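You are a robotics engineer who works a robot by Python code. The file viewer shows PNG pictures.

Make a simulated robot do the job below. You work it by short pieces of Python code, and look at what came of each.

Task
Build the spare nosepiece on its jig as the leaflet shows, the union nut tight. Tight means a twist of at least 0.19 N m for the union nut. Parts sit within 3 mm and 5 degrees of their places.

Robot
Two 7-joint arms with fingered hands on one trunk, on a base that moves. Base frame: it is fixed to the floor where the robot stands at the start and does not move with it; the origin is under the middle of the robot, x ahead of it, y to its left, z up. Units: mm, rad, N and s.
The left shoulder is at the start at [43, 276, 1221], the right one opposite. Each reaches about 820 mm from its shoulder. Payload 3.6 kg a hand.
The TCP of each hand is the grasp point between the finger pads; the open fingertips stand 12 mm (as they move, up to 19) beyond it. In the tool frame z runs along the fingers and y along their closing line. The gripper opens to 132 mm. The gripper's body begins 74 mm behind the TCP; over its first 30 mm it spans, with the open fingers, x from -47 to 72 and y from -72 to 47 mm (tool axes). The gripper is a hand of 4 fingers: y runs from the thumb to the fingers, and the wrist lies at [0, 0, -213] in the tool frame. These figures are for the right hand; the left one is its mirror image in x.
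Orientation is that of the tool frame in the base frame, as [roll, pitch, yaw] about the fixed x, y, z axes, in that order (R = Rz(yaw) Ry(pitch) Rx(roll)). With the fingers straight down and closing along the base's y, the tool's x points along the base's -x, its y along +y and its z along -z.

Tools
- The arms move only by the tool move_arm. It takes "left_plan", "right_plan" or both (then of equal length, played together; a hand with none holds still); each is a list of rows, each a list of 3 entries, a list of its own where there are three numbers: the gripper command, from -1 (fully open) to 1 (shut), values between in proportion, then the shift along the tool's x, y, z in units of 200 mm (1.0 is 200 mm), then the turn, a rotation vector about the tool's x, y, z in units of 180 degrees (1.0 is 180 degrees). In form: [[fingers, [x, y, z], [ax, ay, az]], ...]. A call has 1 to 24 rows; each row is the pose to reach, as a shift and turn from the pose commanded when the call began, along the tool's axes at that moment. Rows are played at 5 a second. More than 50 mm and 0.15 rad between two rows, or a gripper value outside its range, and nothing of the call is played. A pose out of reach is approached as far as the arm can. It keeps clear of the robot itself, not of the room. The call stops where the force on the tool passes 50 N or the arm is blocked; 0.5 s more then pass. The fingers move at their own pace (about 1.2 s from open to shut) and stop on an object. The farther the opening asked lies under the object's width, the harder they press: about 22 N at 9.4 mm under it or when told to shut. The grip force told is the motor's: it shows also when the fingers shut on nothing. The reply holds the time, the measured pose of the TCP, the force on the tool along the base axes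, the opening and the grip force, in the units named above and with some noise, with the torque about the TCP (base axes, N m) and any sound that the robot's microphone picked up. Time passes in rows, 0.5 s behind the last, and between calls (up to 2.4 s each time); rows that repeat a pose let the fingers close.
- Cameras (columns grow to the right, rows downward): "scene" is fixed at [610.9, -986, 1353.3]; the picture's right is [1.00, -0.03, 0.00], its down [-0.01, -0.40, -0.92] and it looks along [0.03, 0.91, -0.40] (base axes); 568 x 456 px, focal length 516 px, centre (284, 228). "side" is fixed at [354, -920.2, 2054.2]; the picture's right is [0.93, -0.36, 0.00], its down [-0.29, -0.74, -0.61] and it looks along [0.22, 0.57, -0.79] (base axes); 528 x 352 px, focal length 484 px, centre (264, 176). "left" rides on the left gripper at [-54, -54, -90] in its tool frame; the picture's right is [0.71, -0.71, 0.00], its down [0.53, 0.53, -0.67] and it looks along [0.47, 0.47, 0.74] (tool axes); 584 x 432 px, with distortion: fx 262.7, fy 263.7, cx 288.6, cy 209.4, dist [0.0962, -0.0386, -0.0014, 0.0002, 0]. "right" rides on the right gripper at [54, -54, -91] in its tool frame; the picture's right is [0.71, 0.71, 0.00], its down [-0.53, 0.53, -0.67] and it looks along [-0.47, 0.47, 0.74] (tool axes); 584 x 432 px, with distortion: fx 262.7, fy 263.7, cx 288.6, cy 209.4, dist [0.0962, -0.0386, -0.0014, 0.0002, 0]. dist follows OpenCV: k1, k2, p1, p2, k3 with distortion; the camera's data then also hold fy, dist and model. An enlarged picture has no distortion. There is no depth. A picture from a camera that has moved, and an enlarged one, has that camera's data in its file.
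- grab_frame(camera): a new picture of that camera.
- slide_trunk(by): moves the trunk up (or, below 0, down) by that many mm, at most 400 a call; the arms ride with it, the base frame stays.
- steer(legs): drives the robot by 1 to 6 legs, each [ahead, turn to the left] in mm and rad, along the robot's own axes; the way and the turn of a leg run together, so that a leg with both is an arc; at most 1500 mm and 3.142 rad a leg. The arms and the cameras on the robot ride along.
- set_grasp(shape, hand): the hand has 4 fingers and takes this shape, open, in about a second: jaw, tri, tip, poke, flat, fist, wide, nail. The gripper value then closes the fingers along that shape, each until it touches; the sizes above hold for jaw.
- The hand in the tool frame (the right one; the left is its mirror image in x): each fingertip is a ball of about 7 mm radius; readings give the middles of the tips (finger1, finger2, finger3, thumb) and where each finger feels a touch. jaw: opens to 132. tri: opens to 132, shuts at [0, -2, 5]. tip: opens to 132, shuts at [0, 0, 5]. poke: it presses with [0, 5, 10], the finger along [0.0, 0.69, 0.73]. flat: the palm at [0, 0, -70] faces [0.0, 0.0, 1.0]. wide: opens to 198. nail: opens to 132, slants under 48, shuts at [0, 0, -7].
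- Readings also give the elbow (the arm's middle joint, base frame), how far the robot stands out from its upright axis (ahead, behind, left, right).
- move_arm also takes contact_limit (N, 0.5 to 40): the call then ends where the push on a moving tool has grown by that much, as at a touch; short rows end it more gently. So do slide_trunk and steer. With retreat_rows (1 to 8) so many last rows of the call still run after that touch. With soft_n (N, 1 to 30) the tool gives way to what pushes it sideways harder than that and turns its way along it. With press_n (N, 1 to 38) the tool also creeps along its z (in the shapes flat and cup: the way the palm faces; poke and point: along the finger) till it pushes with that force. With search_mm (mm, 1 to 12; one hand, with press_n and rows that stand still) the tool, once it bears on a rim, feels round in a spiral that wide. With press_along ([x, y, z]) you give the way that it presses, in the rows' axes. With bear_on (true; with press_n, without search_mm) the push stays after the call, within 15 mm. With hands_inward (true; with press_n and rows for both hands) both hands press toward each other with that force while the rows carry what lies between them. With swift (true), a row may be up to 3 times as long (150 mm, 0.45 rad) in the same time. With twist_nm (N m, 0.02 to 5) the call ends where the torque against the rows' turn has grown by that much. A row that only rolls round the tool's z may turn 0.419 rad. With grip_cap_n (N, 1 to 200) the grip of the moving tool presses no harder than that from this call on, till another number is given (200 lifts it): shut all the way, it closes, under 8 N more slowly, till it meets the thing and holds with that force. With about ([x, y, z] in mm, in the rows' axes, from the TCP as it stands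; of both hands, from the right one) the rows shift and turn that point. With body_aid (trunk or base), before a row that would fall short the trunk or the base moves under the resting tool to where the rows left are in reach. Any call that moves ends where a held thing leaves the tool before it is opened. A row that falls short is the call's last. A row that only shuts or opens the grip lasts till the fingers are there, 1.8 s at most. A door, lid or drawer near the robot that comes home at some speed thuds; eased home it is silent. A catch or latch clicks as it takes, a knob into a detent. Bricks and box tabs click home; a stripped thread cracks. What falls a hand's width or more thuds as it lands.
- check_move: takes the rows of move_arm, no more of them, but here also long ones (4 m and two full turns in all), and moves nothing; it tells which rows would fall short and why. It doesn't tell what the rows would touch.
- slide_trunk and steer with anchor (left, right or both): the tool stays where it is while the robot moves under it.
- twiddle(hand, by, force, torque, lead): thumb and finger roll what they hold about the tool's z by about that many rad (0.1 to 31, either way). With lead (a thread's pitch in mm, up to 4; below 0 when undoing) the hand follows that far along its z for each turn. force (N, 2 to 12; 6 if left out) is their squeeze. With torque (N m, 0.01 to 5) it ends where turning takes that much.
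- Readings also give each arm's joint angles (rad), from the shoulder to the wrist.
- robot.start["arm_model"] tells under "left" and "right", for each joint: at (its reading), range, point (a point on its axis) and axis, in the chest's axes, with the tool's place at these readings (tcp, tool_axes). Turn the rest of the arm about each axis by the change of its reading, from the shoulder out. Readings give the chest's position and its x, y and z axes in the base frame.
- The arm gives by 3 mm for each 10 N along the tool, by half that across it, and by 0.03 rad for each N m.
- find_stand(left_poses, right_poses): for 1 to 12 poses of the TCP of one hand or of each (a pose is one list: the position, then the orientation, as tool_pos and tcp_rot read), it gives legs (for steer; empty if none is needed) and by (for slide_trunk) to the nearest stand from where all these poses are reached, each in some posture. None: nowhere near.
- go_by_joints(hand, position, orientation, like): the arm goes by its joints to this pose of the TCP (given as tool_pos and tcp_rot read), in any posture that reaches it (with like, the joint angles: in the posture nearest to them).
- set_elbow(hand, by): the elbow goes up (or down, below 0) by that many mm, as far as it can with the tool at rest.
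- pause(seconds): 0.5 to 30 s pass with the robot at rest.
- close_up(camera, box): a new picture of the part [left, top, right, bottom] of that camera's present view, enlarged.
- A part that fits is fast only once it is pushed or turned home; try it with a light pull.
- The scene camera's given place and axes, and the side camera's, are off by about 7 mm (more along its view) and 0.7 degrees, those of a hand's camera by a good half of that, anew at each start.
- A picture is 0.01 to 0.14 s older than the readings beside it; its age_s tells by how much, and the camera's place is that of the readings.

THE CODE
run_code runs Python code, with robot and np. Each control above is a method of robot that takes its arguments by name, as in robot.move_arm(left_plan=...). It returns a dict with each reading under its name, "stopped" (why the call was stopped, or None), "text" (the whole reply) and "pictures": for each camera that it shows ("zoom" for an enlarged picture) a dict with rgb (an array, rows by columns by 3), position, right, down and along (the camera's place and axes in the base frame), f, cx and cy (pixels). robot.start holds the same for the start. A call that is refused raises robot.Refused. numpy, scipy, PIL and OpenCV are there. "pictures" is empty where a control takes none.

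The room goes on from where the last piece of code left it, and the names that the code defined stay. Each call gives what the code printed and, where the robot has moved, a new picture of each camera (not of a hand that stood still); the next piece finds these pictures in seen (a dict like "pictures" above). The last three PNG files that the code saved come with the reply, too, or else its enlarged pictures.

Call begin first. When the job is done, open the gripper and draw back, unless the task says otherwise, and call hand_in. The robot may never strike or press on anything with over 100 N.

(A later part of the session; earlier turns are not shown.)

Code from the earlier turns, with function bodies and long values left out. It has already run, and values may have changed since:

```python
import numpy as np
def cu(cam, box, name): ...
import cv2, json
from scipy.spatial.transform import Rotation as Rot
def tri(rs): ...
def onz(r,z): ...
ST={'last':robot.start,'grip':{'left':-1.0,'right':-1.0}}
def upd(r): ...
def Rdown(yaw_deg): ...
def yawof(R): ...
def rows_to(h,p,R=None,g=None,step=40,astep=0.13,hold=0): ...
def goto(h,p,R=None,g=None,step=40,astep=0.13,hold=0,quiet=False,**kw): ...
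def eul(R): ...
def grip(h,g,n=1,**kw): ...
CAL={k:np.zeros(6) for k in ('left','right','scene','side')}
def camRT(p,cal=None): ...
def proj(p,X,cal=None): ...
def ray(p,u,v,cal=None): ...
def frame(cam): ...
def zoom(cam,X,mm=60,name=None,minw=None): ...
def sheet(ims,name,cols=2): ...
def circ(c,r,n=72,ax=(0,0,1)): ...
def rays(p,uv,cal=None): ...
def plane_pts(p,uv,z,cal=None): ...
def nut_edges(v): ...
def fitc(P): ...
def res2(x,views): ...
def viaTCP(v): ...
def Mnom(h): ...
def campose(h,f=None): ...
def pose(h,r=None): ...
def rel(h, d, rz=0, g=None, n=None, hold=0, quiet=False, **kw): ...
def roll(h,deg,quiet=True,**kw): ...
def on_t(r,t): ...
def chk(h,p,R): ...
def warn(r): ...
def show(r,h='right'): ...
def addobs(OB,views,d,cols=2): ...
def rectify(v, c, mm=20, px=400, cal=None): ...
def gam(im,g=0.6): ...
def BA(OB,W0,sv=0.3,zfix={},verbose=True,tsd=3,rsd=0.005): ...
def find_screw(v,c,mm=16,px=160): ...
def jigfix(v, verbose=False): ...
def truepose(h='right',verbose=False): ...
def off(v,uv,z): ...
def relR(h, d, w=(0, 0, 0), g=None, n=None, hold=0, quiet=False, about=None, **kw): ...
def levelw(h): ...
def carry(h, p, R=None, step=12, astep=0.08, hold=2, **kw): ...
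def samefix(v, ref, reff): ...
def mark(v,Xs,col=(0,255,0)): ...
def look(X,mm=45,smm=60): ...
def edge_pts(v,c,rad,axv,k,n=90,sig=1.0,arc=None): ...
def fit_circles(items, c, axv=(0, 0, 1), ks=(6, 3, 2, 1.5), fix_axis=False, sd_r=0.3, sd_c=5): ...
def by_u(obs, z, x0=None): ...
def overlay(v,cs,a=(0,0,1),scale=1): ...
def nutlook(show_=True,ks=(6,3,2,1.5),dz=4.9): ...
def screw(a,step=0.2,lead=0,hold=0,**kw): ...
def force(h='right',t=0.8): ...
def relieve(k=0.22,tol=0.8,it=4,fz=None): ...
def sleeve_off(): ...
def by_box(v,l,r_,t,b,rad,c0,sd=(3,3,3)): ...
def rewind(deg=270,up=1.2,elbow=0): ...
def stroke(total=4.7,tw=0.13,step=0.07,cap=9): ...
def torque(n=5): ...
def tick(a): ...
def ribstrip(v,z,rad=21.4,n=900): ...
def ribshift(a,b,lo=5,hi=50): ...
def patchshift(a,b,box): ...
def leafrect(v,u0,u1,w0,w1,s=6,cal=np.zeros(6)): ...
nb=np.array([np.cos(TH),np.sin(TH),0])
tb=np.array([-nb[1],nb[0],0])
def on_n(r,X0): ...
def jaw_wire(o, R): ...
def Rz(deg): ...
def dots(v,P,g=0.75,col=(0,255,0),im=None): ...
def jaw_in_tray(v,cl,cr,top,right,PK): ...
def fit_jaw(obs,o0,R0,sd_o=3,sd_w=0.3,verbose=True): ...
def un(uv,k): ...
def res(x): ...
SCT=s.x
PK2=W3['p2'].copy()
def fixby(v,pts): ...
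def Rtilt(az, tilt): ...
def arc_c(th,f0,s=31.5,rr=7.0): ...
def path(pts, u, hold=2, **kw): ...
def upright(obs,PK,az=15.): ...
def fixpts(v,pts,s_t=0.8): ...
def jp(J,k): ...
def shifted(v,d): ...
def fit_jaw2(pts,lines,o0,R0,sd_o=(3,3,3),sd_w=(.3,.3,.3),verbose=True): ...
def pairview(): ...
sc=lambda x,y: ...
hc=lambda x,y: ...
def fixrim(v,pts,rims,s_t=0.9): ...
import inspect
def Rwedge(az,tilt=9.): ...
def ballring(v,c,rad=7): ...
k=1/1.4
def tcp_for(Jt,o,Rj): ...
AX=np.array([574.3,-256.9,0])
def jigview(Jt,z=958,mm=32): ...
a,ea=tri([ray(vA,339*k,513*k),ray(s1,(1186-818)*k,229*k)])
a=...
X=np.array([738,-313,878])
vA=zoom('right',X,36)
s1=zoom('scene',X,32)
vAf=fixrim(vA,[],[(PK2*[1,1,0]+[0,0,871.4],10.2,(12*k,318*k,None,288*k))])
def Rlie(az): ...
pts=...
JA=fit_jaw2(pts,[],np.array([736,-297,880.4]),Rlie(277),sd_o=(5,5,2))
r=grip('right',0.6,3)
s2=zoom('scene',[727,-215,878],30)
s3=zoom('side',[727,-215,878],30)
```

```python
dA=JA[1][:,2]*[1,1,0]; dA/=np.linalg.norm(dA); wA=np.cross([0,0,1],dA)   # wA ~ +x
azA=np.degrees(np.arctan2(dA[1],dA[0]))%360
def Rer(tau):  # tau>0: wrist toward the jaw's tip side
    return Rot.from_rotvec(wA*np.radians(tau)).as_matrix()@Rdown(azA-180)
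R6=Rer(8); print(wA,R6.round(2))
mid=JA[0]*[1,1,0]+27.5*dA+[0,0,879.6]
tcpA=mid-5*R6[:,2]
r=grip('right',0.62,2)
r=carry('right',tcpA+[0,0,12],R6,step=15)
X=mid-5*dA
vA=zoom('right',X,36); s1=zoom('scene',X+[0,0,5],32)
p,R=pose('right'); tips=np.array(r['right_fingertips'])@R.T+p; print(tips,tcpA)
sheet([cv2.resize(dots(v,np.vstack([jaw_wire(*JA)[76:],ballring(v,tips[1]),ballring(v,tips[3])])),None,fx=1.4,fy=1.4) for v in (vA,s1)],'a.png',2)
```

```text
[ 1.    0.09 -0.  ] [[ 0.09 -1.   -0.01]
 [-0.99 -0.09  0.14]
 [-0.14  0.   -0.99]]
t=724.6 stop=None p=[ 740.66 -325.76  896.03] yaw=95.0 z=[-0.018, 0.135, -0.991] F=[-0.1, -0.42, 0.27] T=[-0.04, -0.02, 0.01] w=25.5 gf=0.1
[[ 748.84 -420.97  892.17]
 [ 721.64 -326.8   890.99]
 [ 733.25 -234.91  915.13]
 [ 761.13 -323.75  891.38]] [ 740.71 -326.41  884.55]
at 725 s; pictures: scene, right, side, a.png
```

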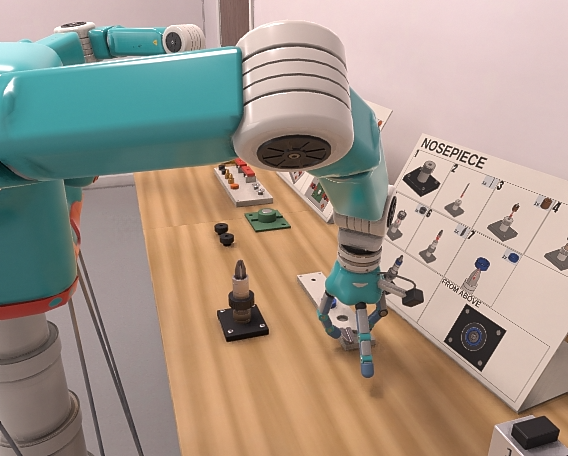

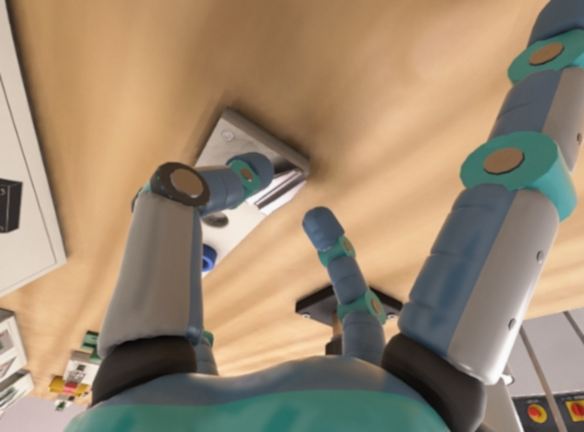

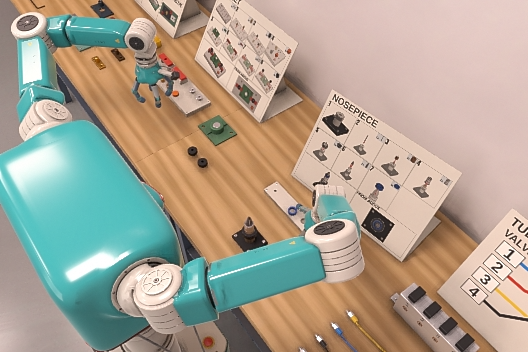

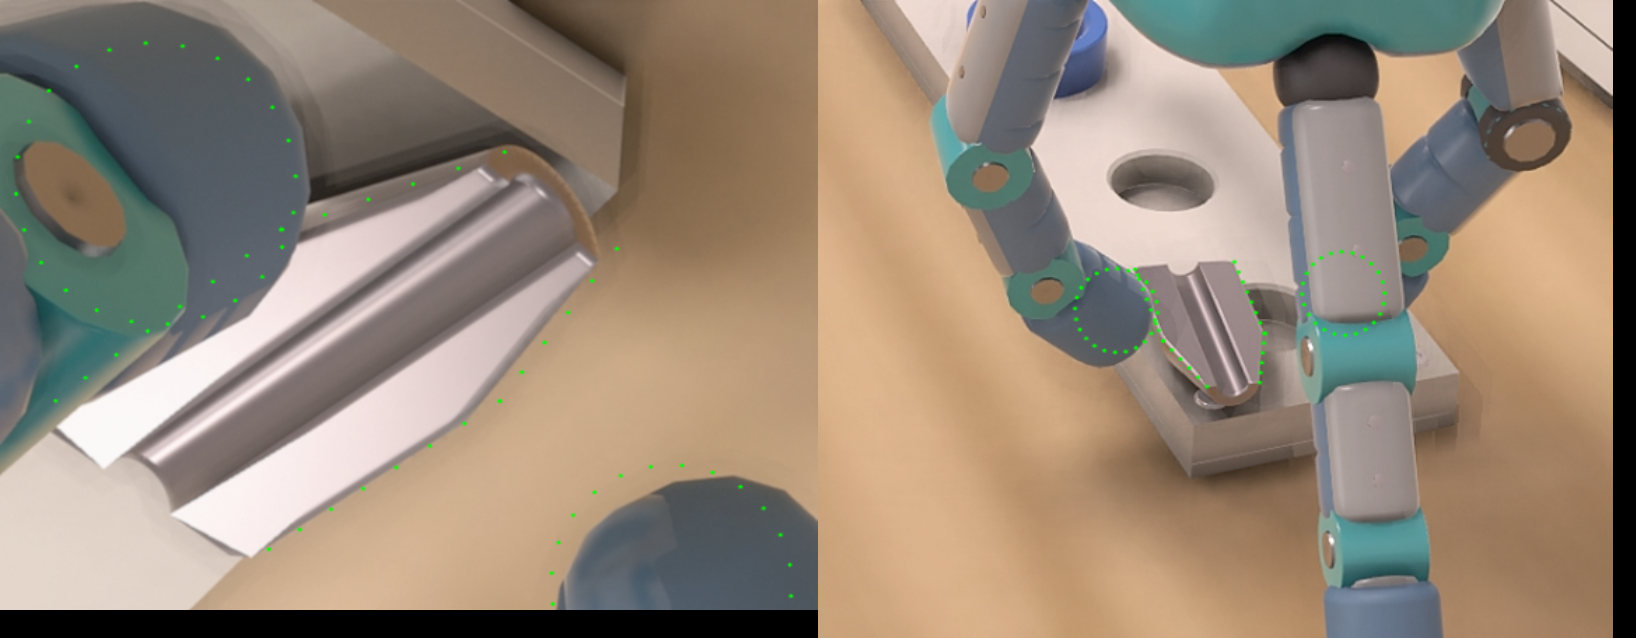

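```python
r=relR('right',-0.8*dA+[0,0,-9],n=3,hold=1,contact_limit=2)
for i in range(6):
    r=relR('right',[0,0,-1.0],n=1,hold=3,contact_limit=1.5); print(r.get('right_touch'))
    if r['stopped'] or r['right_mean force'][2]>0.8 or r.get('right_touch'): break
def lieview(X,mm=36):
    vA=zoom('right',X,mm); s1=zoom('scene',X+[0,0,5],32)
    sheet([cv2.resize(gam(v['rgb'],.8),None,fx=1.4,fy=1.4,interpolation=cv2.INTER_CUBIC) for v in (vA,s1)],'a.png',2); return vA,s1
vA,s1=lieview(X)
```

```text
t=725.7 stop=None p=[ 740.47 -326.49  885.8 ] yaw=95.0 z=[-0.019, 0.134, -0.991] F=[0.1, -0.2, -0.2] T=[-0.01, -0.01, 0.01] w=25.5 gf=0.1
t=726.7 stop=None p=[ 740.4  -325.04  886.01] yaw=95.0 z=[-0.018, 0.136, -0.991] F=[0.06, 0.14, -0.15] T=[0.0, -0.01, 0.0] w=25.5 gf=0.0
None
t=727.7 stop=None p=[ 741.95 -324.75  885.14] yaw=94.9 z=[-0.018, 0.136, -0.991] F=[-0.31, 0.01, -0.29] T=[0.0, 0.02, 0.02] w=25.5 gf=0.1
None
t=728.7 stop=stopped in row 3 (right hand): the force on the tool changed by as much as was asked; the commanded pose now lies on the row's line, as far along as the tool got p=[ 740.25 -324.55  884.22] yaw=95.0 z=[-0.017, 0.133, -0.991] F=[1.51, -0.88, 1.59] T=[0.01, -0.05, 0.01] w=25.8 gf=0.0
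[None, None, None, [4.1, -21.0, 13.2]]
at 729 s; pictures: scene, right, side, a.png
```

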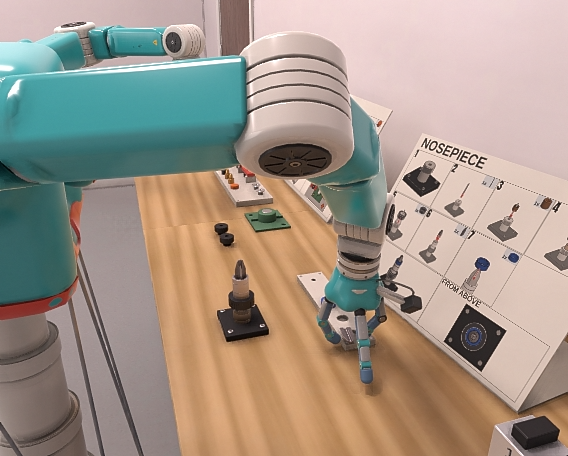

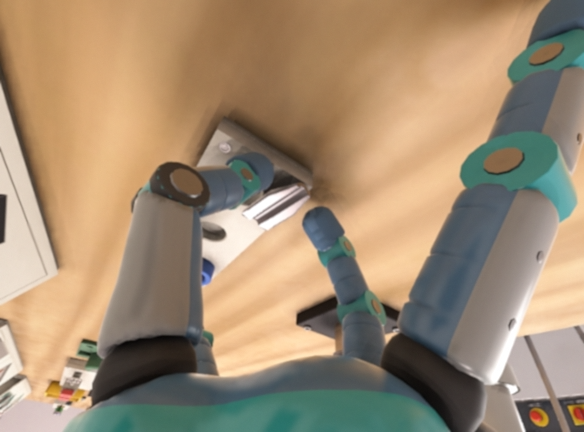

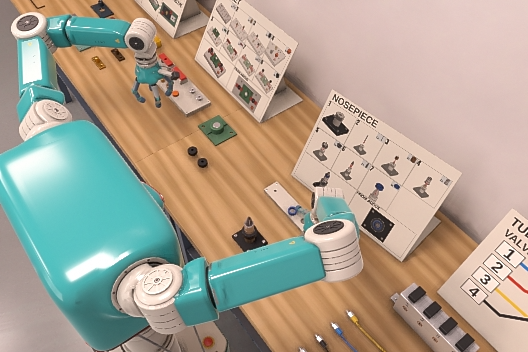

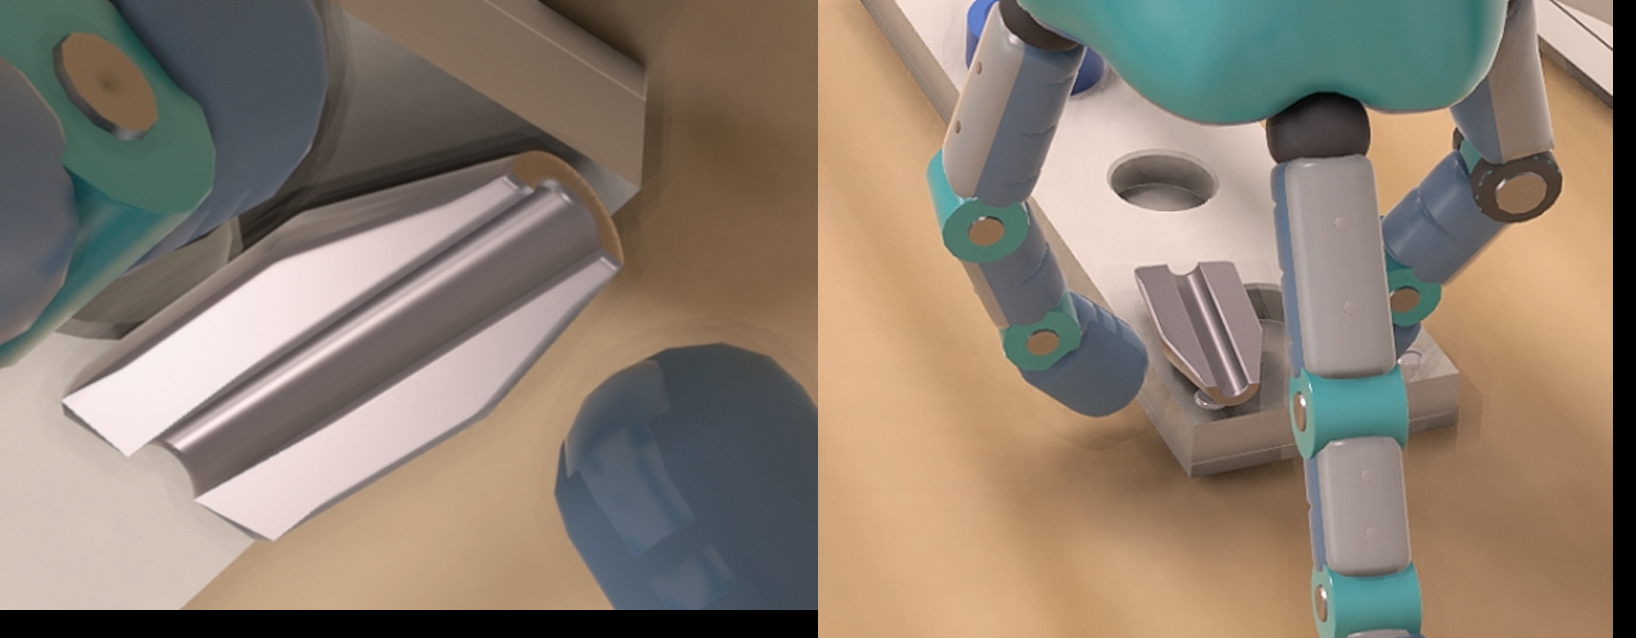

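```python
def hand_jaw(v,pts,o0,R0,sd_o=(3,3,3),sd_w=(.3,.3,.3),extra=[],lines=[]):
    J=fit_jaw2([(v,n,np.array(u)*k) for n,u in pts.items()]+extra,lines,o0,R0,sd_o,sd_w,verbose=False)
    pc,Rc=campose('right',v); c=pc+5*Rc[:,2]; q=J[1].T@(c-J[0])
    print('foot',J[0].round(1),'incl',np.degrees(np.arcsin(J[1][2,2])).round(1),'| pinch centre in jaw (back,side,h)',q.round(1),'closing line in jaw',(J[1].T@Rc[:,1]).round(2)); return J
J=hand_jaw(vA,{'b+':(62,404),'s+':(282,258),'t+':(508,175),'t-':(621,267),'s-':(483,418),'b-':(274,541)},JA[0],JA[1],sd_o=(5,5,0.5),sd_w=(.02,.02,.3))
```

```text
foot [ 737.6 -297.9  880.5] incl -0.4 | pinch centre in jaw (back,side,h) [ 1.1  0.4 26.1] closing line in jaw [-0.01 -1.    0.  ]
at 729 s; pictures: none, as the robot has not moved
```

```python
r=relR('right',[0,0,0.7],n=1)
r=relR('right',1.8*dA,n=1,hold=2); print(r.get('right_touch'))
r=grip('right',0.9,8,grip_cap_n=2); show(r,'right'); print(r.get('right_touch'),r['right_fingertips'])
vA,s1=lieview(X)
```

```text
t=729.4 stop=None p=[ 739.25 -323.58  884.59] yaw=95.0 z=[-0.019, 0.135, -0.991] F=[-0.7, 0.1, -0.9] T=[-0.02, 0.02, 0.03] w=24.9 gf=0.1
t=730.1 stop=None p=[ 739.51 -326.18  885.68] yaw=95.1 z=[-0.018, 0.135, -0.991] F=[0.01, -0.06, 0.11] T=[0.0, -0.01, 0.05] w=25.9 gf=0.0
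None
t=732.5 stop=None p=[ 739.61 -326.08  885.88] yaw=95.1 z=[-0.018, 0.135, -0.991] F=[0.28, -0.07, 0.23] T=[0.01, -0.03, -0.03] w=9.2 gf=1.8
[None, [-1.2, 7.1, 6.5], None, [-0.7, -7.2, 5.2]] [[89.8, -0.4, -3.8], [0.9, 12.7, 5.9], [-89.0, 0.0, -4.5], [-0.4, -12.1, 5.3]]
at 733 s; pictures: scene, right, side, a.png
```

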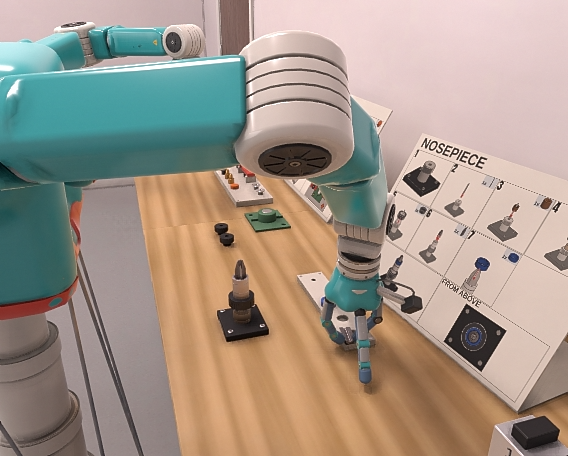

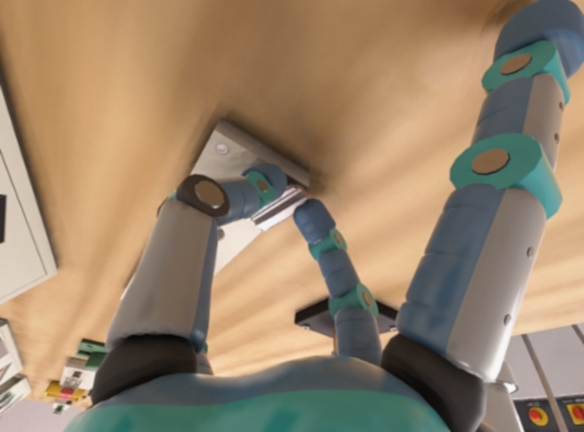

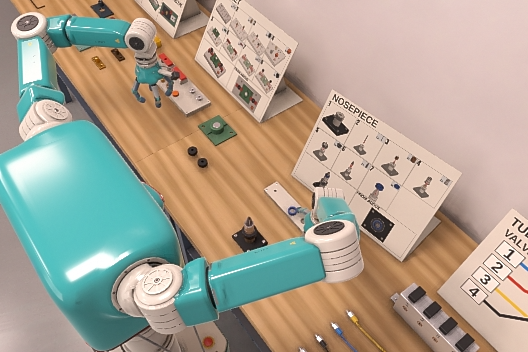

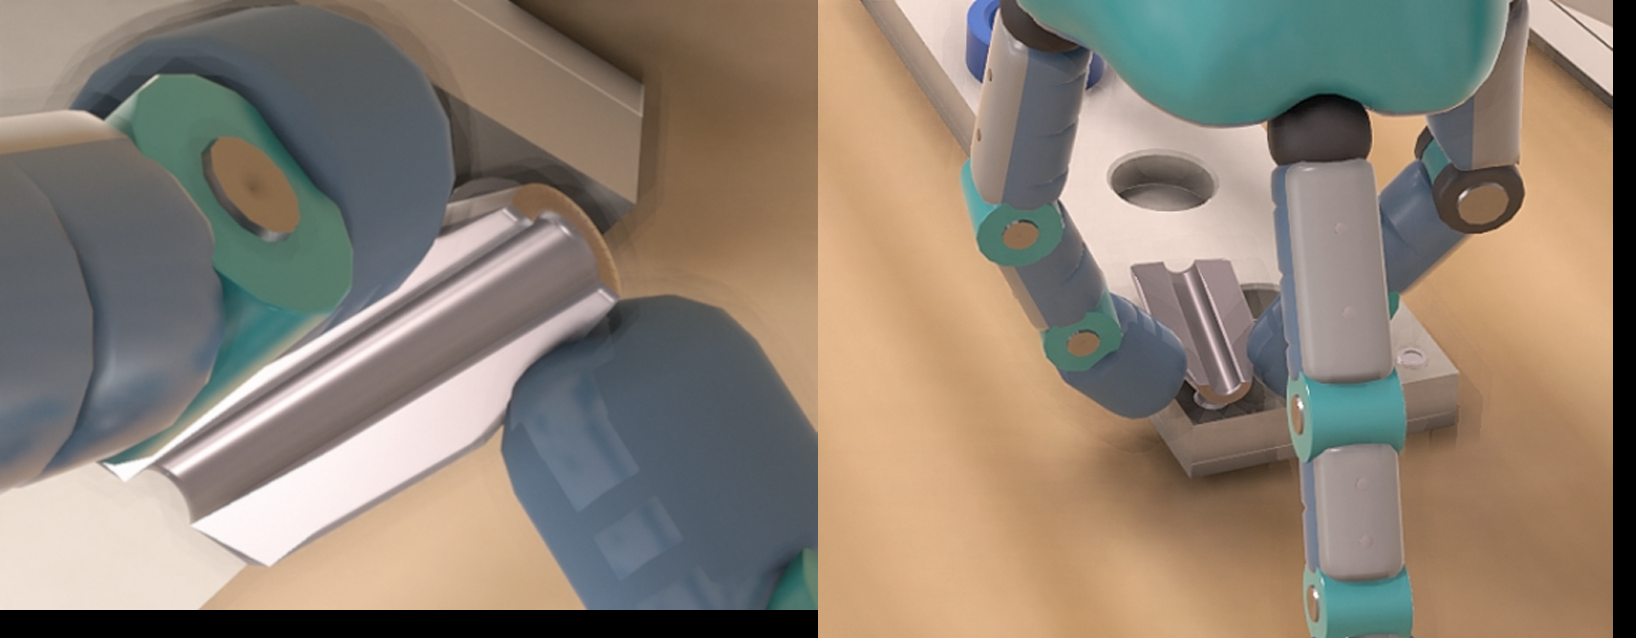

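```python
def arcA(th,h=27.0,b=8.3):
    a=np.radians(th); return (h*np.cos(a)-b*np.sin(a))*dA+np.array([0,0,h*np.sin(a)+b*np.cos(a)])
def arcmove(t0,t1,dtau=0,n=None,hold=2,extra=np.zeros(3),**kw):
    p0,R0=pose('right'); n=n or int(max(2,abs(t1-t0)//2.5)); rows=[]
    for i in range(1,n+1):
        s=i/n; d=arcA(t0+(t1-t0)*s)-arcA(t0)+extra*s
        rows.append([float(ST['grip']['right']),(R0.T@d/200).tolist(),(R0.T@wA*dtau*s/180).tolist()])
    r=upd(robot.move_arm(right_plan=rows+[rows[-1]]*hold,about=[0,0,5],**kw)); show(r,'right'); print(r.get('right_touch')); return r
r=arcmove(0,12)
vA,s1=lieview(X)
```

```text
t=734.0 stop=stopped in row 6 (right hand): the held thing left the tool; the commanded pose is now the measured one p=[ 740.07 -323.25  889.22] yaw=95.1 z=[-0.017, 0.136, -0.991] F=[0.35, -0.36, -0.08] T=[-0.01, -0.02, 0.01] w=6.5 gf=0.0
None
at 734 s; pictures: scene, right, side, a.png
```

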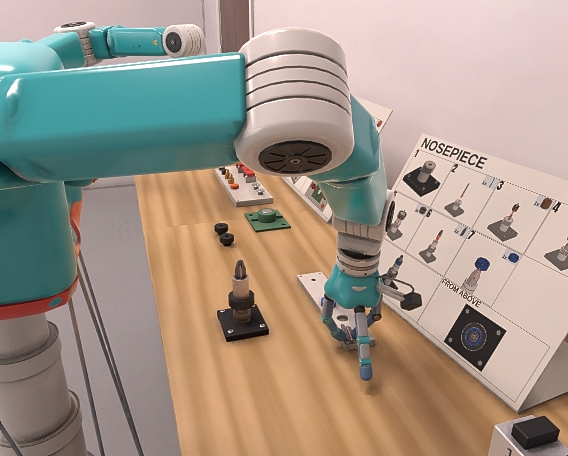

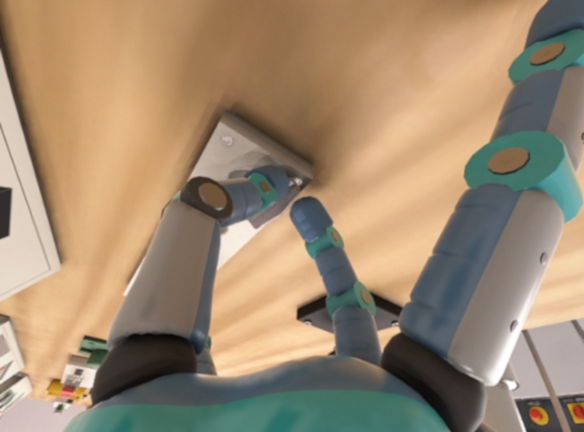

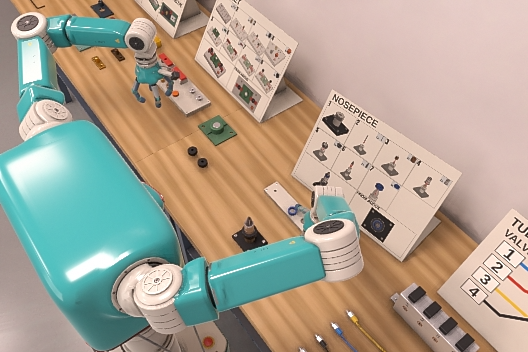

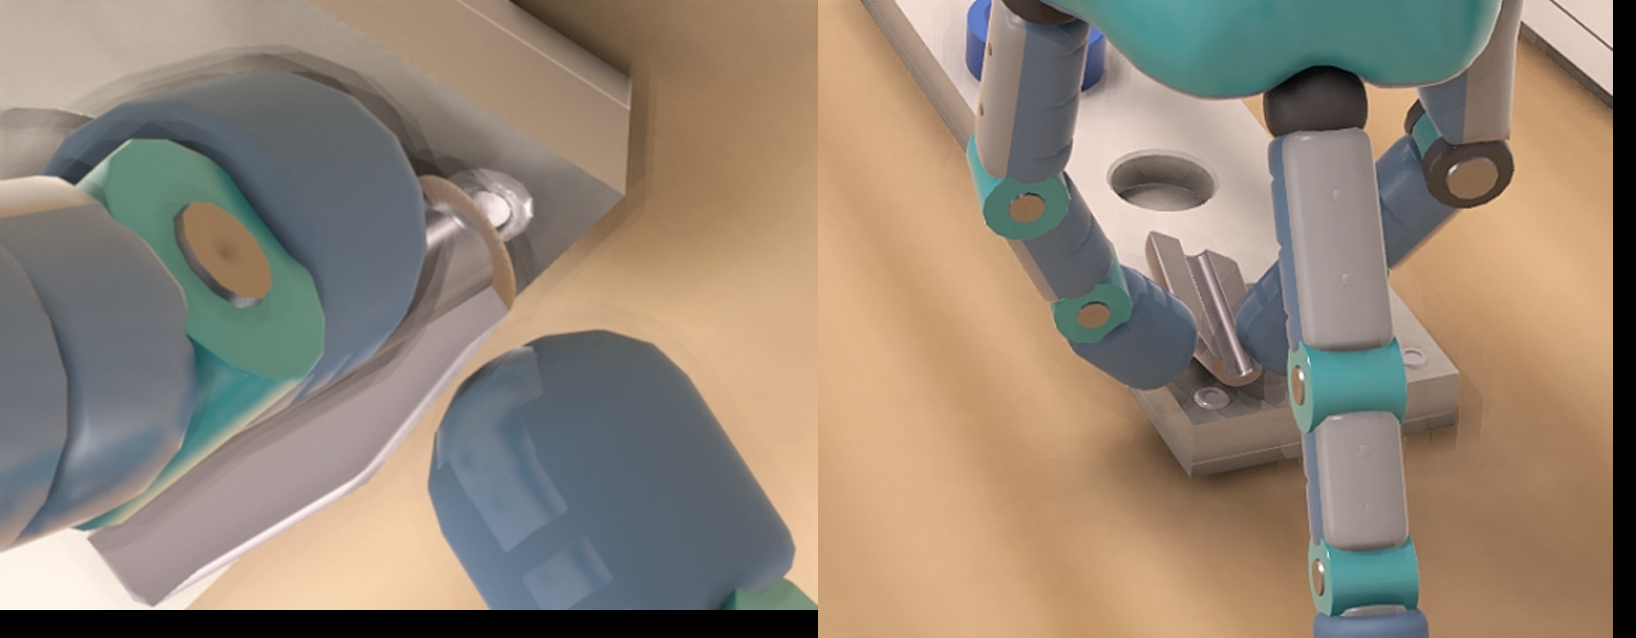

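```python
r=grip('right',0.62,3)
r=relR('right',[0,0,22],n=4,hold=3)
vA,s1=lieview(X+[0,6,0])
```

```text
t=736.6 stop=None p=[ 740.36 -325.02  911.36] yaw=94.9 z=[-0.018, 0.136, -0.991] F=[0.23, 0.06, -0.06] T=[0.0, 0.02, 0.0] w=24.6 gf=0.0
at 737 s; pictures: scene, right, side, a.png
```

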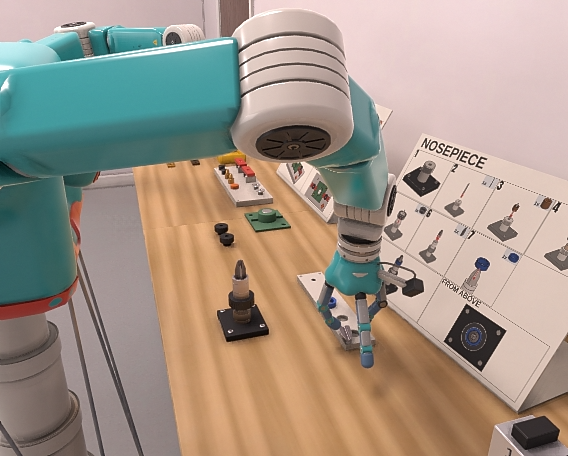

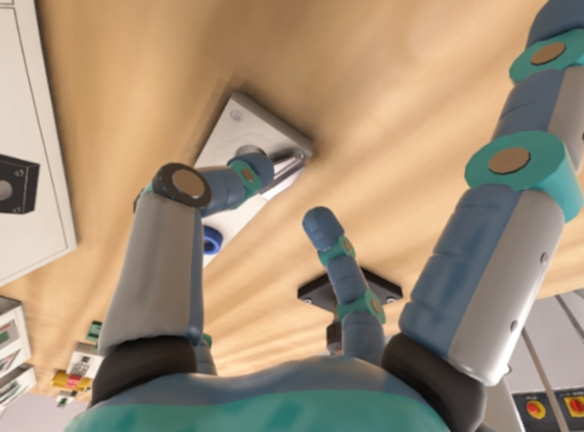

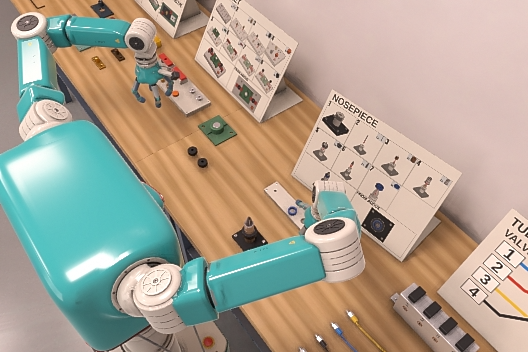

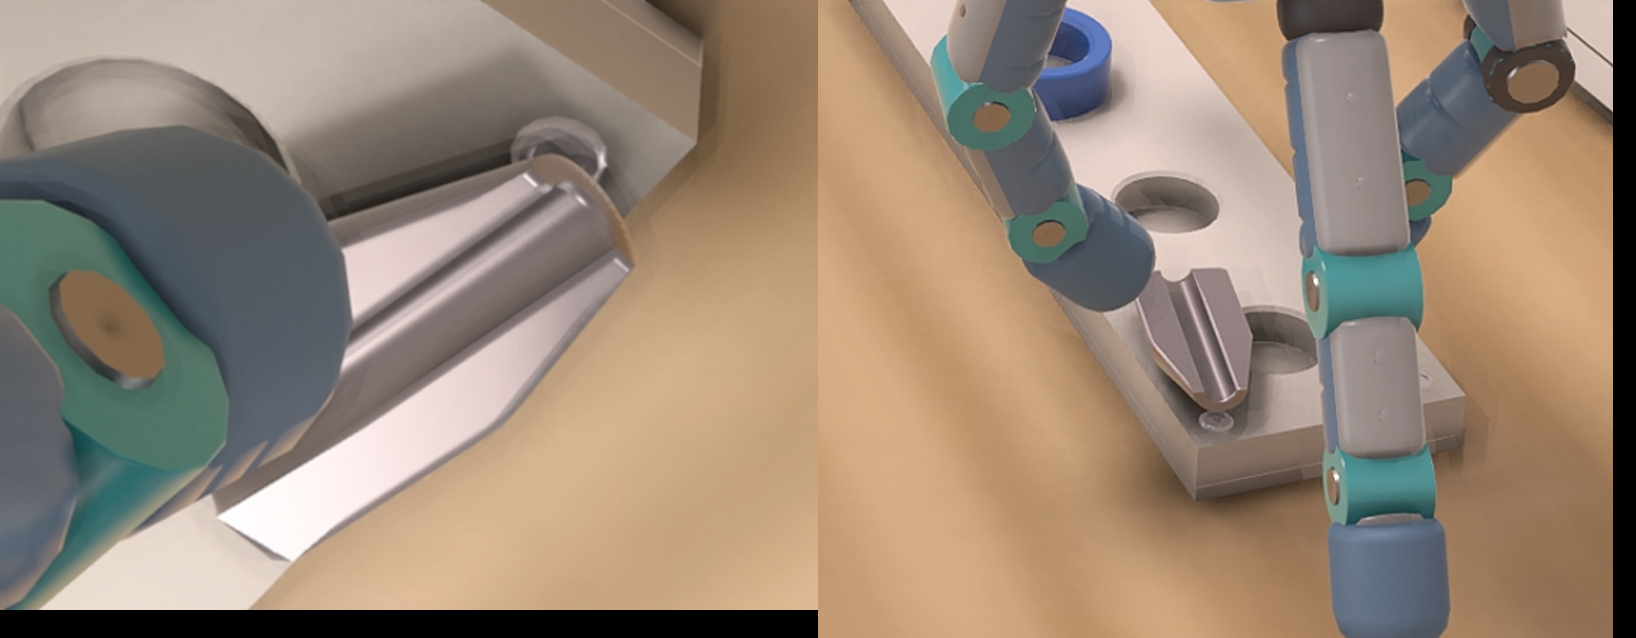

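```python
ex=[(s1,'b+',np.array([1227-818,269])*k),(s1,'s+',np.array([1252-818,335])*k),(s1,'t+',np.array([1246-818,388])*k),(s1,'t-',np.array([1195-818,392])*k)]
J=hand_jaw(vA,{'t+':(530,171),'t-':(634,266),'s-':(498,428),'b-':(293,562)},JA[0]+[0,5,0],JA[1],sd_o=(5,5,0.3),sd_w=(.05,.05,.3),extra=ex)
print(J[1].round(3))
JA=J; dA=JA[1][:,2]*[1,1,0]; dA/=np.linalg.norm(dA); wA=np.cross([0,0,1],dA); azA=np.degrees(np.arctan2(dA[1],dA[0]))%360; print(azA)
R6=Rer(5); mid=JA[0]*[1,1,0]+14.0*dA+[0,0,878.5]; tcpA=mid-5*R6[:,2]; print(mid,tcpA)
r=grip('right',0.62,2)
r=carry('right',tcpA+[0,0,9],R6,step=12)
X=mid
vA,s1=lieview(X); print(r['right_fingertips'])
```

```text
foot [ 736.9 -292.8  880.3] incl -0.6 | pinch centre in jaw (back,side,h) [-26.4   0.8  31.4] closing line in jaw [ 0.02 -1.    0.03]
[[-0.02  1.    0.06]
 [ 0.01  0.06 -1.  ]
 [-1.   -0.02 -0.01]]
273.4291319237857
[ 737.77 -306.75  878.5 ] [ 737.79 -307.18  883.48]
t=738.6 stop=None p=[ 737.55 -305.2   892.74] yaw=93.8 z=[-0.002, 0.089, -0.996] F=[-0.16, 0.45, 0.23] T=[0.01, 0.0, 0.0] w=24.6 gf=0.1
[[95.8, -0.2, -9.8], [0.2, 18.9, 4.9], [-94.7, 0.0, -8.2], [0.1, -19.7, 5.4]]
at 739 s; pictures: scene, right, side, a.png
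```

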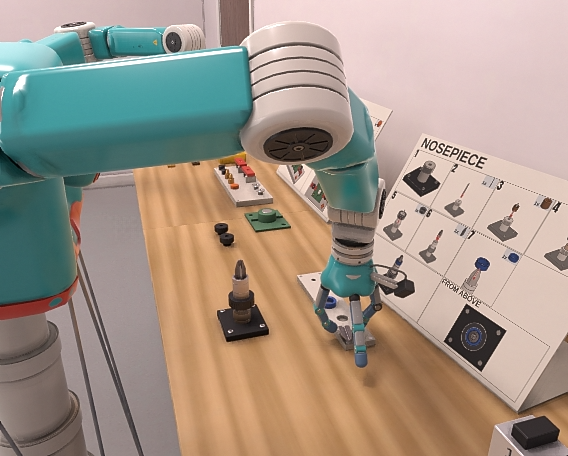

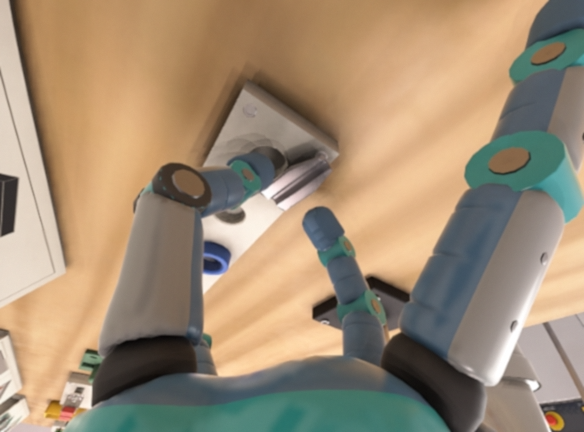

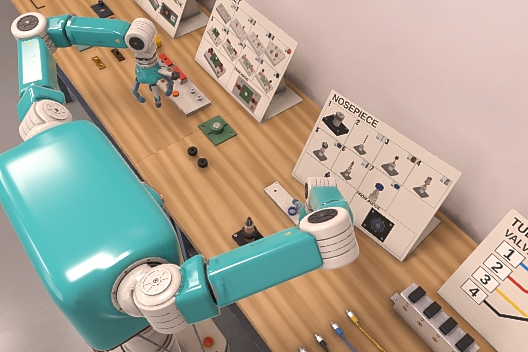

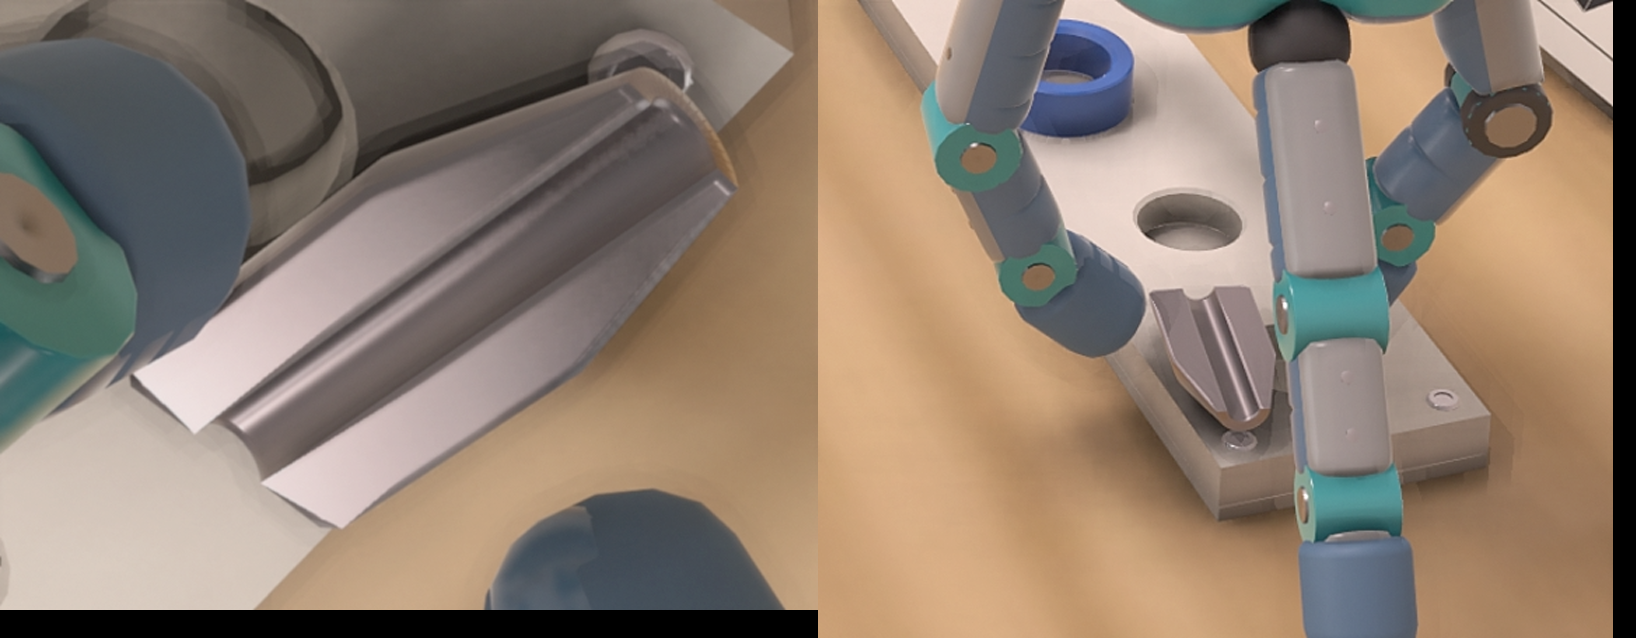

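```python
J=hand_jaw(vA,{'b+':(131,376),'s+':(372,183),'t+':(621,85),'t-':(737,189),'s-':(585,367),'b-':(343,528)},JA[0],JA[1],sd_o=(5,5,3),sd_w=(.02,.02,.3))
J=hand_jaw(vA,{'b+':(131,376),'s+':(372,183),'t+':(621,85),'t-':(737,189),'s-':(585,367),'b-':(343,528)},JA[0],JA[1],sd_o=(5,5,.1),sd_w=(.02,.02,.3))
pc,Rc=campose('right',vA); c=pc+5*Rc[:,2]; d=J[0]+J[1]@np.array([1.6,0,12.5])-c; print(d)
r=relR('right',d*[1,1,0],n=1,hold=1)
r=relR('right',[0,0,d[2]+2],n=4,hold=2,contact_limit=1.5); print(r.get('right_touch'))
r=relR('right',[0,0,-2],n=2,hold=3,contact_limit=1.2); print(r.get('right_touch'))
vA,s1=lieview(X)
```

```text
foot [ 736.6 -292.4  881.7] incl -0.3 | pinch centre in jaw (back,side,h) [-6.1  0.1 12.3] closing line in jaw [-0.   -1.   -0.01]
foot [ 735.8 -291.6  880.3] incl -1.1 | pinch centre in jaw (back,side,h) [-7.7  0.9 13.1] closing line in jaw [ 0. -1.  0.]
[-0.93  0.74 -9.25]
t=739.3 stop=None p=[ 737.01 -304.91  892.29] yaw=93.8 z=[-0.003, 0.087, -0.996] F=[0.5, -0.2, 0.0] T=[-0.01, 0.0, 0.0] w=24.6 gf=0.1
t=740.6 stop=None p=[ 737.56 -304.7   885.63] yaw=93.8 z=[-0.004, 0.087, -0.996] F=[0.09, 0.07, -0.78] T=[0.0, 0.03, 0.01] w=24.6 gf=0.1
None
t=741.8 stop=None p=[ 737.49 -305.48  883.19] yaw=93.7 z=[-0.003, 0.089, -0.996] F=[-0.07, 0.08, -0.12] T=[0.02, -0.04, -0.03] w=24.6 gf=0.1
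None
at 742 s; pictures: scene, right, side, a.png
```

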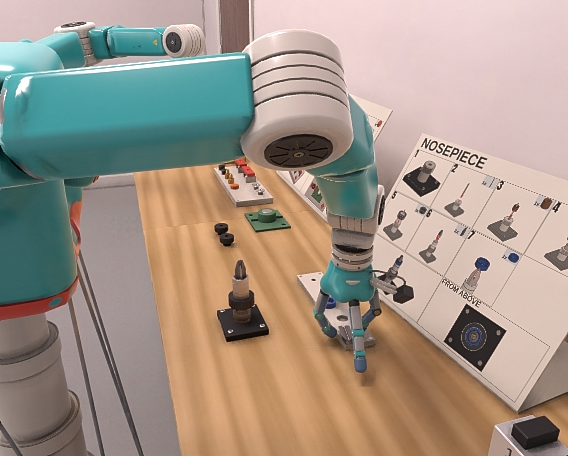

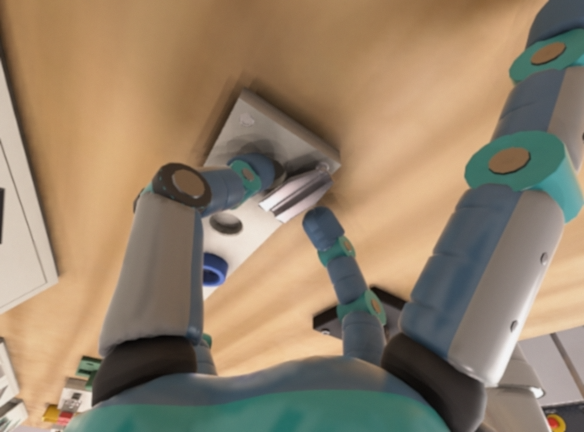

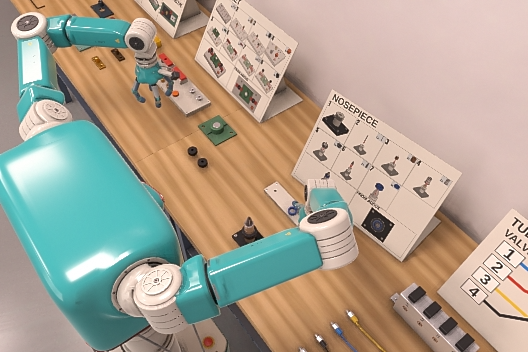

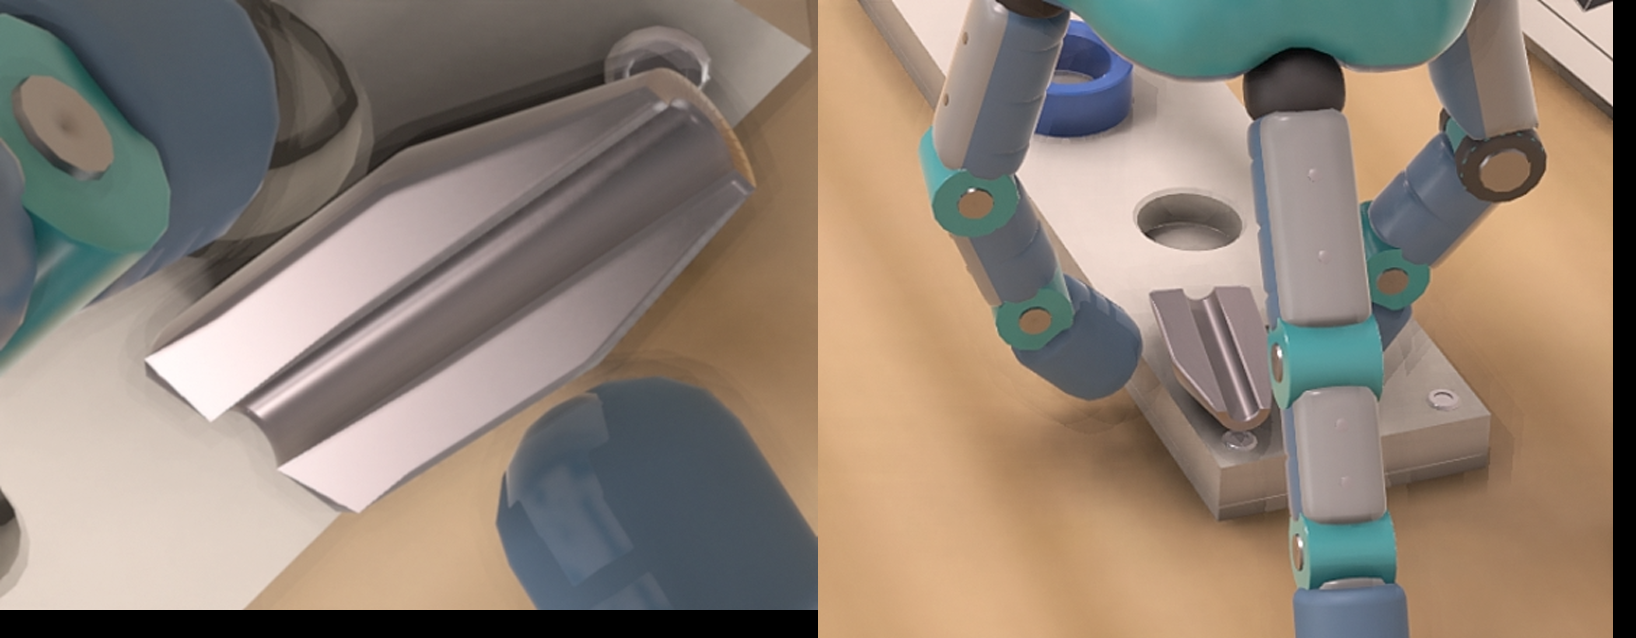

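```python
r=grip('right',0.88,8,grip_cap_n=4); show(r,'right'); print(r.get('right_touch'),r['right_fingertips'])
vA,s1=lieview(X); im0=cv2.imread('a.png')
r=relR('right',[0,0,4],n=4,hold=4); print(r.get('right_touch'),r['right_fingertips'])
vA,s1=lieview(X); cv2.imwrite('a.png',np.vstack([im0,cv2.imread('a.png')]))
```

```text
t=744.0 stop=None p=[ 737.23 -305.33  883.  ] yaw=93.7 z=[-0.004, 0.088, -0.996] F=[0.04, 0.03, -0.08] T=[-0.02, 0.03, 0.0] w=11.6 gf=4.0
[None, [0.2, 9.8, 4.5], None, [1.1, -7.9, 4.4]] [[83.5, -0.5, 0.3], [0.1, 12.3, 5.2], [-83.1, -0.1, -0.2], [0.1, -13.0, 5.2]]
t=745.7 stop=None p=[ 735.75 -305.32  885.59] yaw=93.7 z=[-0.003, 0.089, -0.996] F=[-0.14, 0.0, -0.35] T=[-0.01, -0.01, -0.03] w=11.6 gf=4.4
[None, [0.3, 8.3, 4.0], None, [-0.2, -8.5, 3.6]] [[83.5, -0.5, 0.3], [0.1, 12.3, 5.2], [-83.1, -0.1, -0.2], [0.1, -13.0, 5.2]]
at 746 s; pictures: scene, right, side, a.png
```

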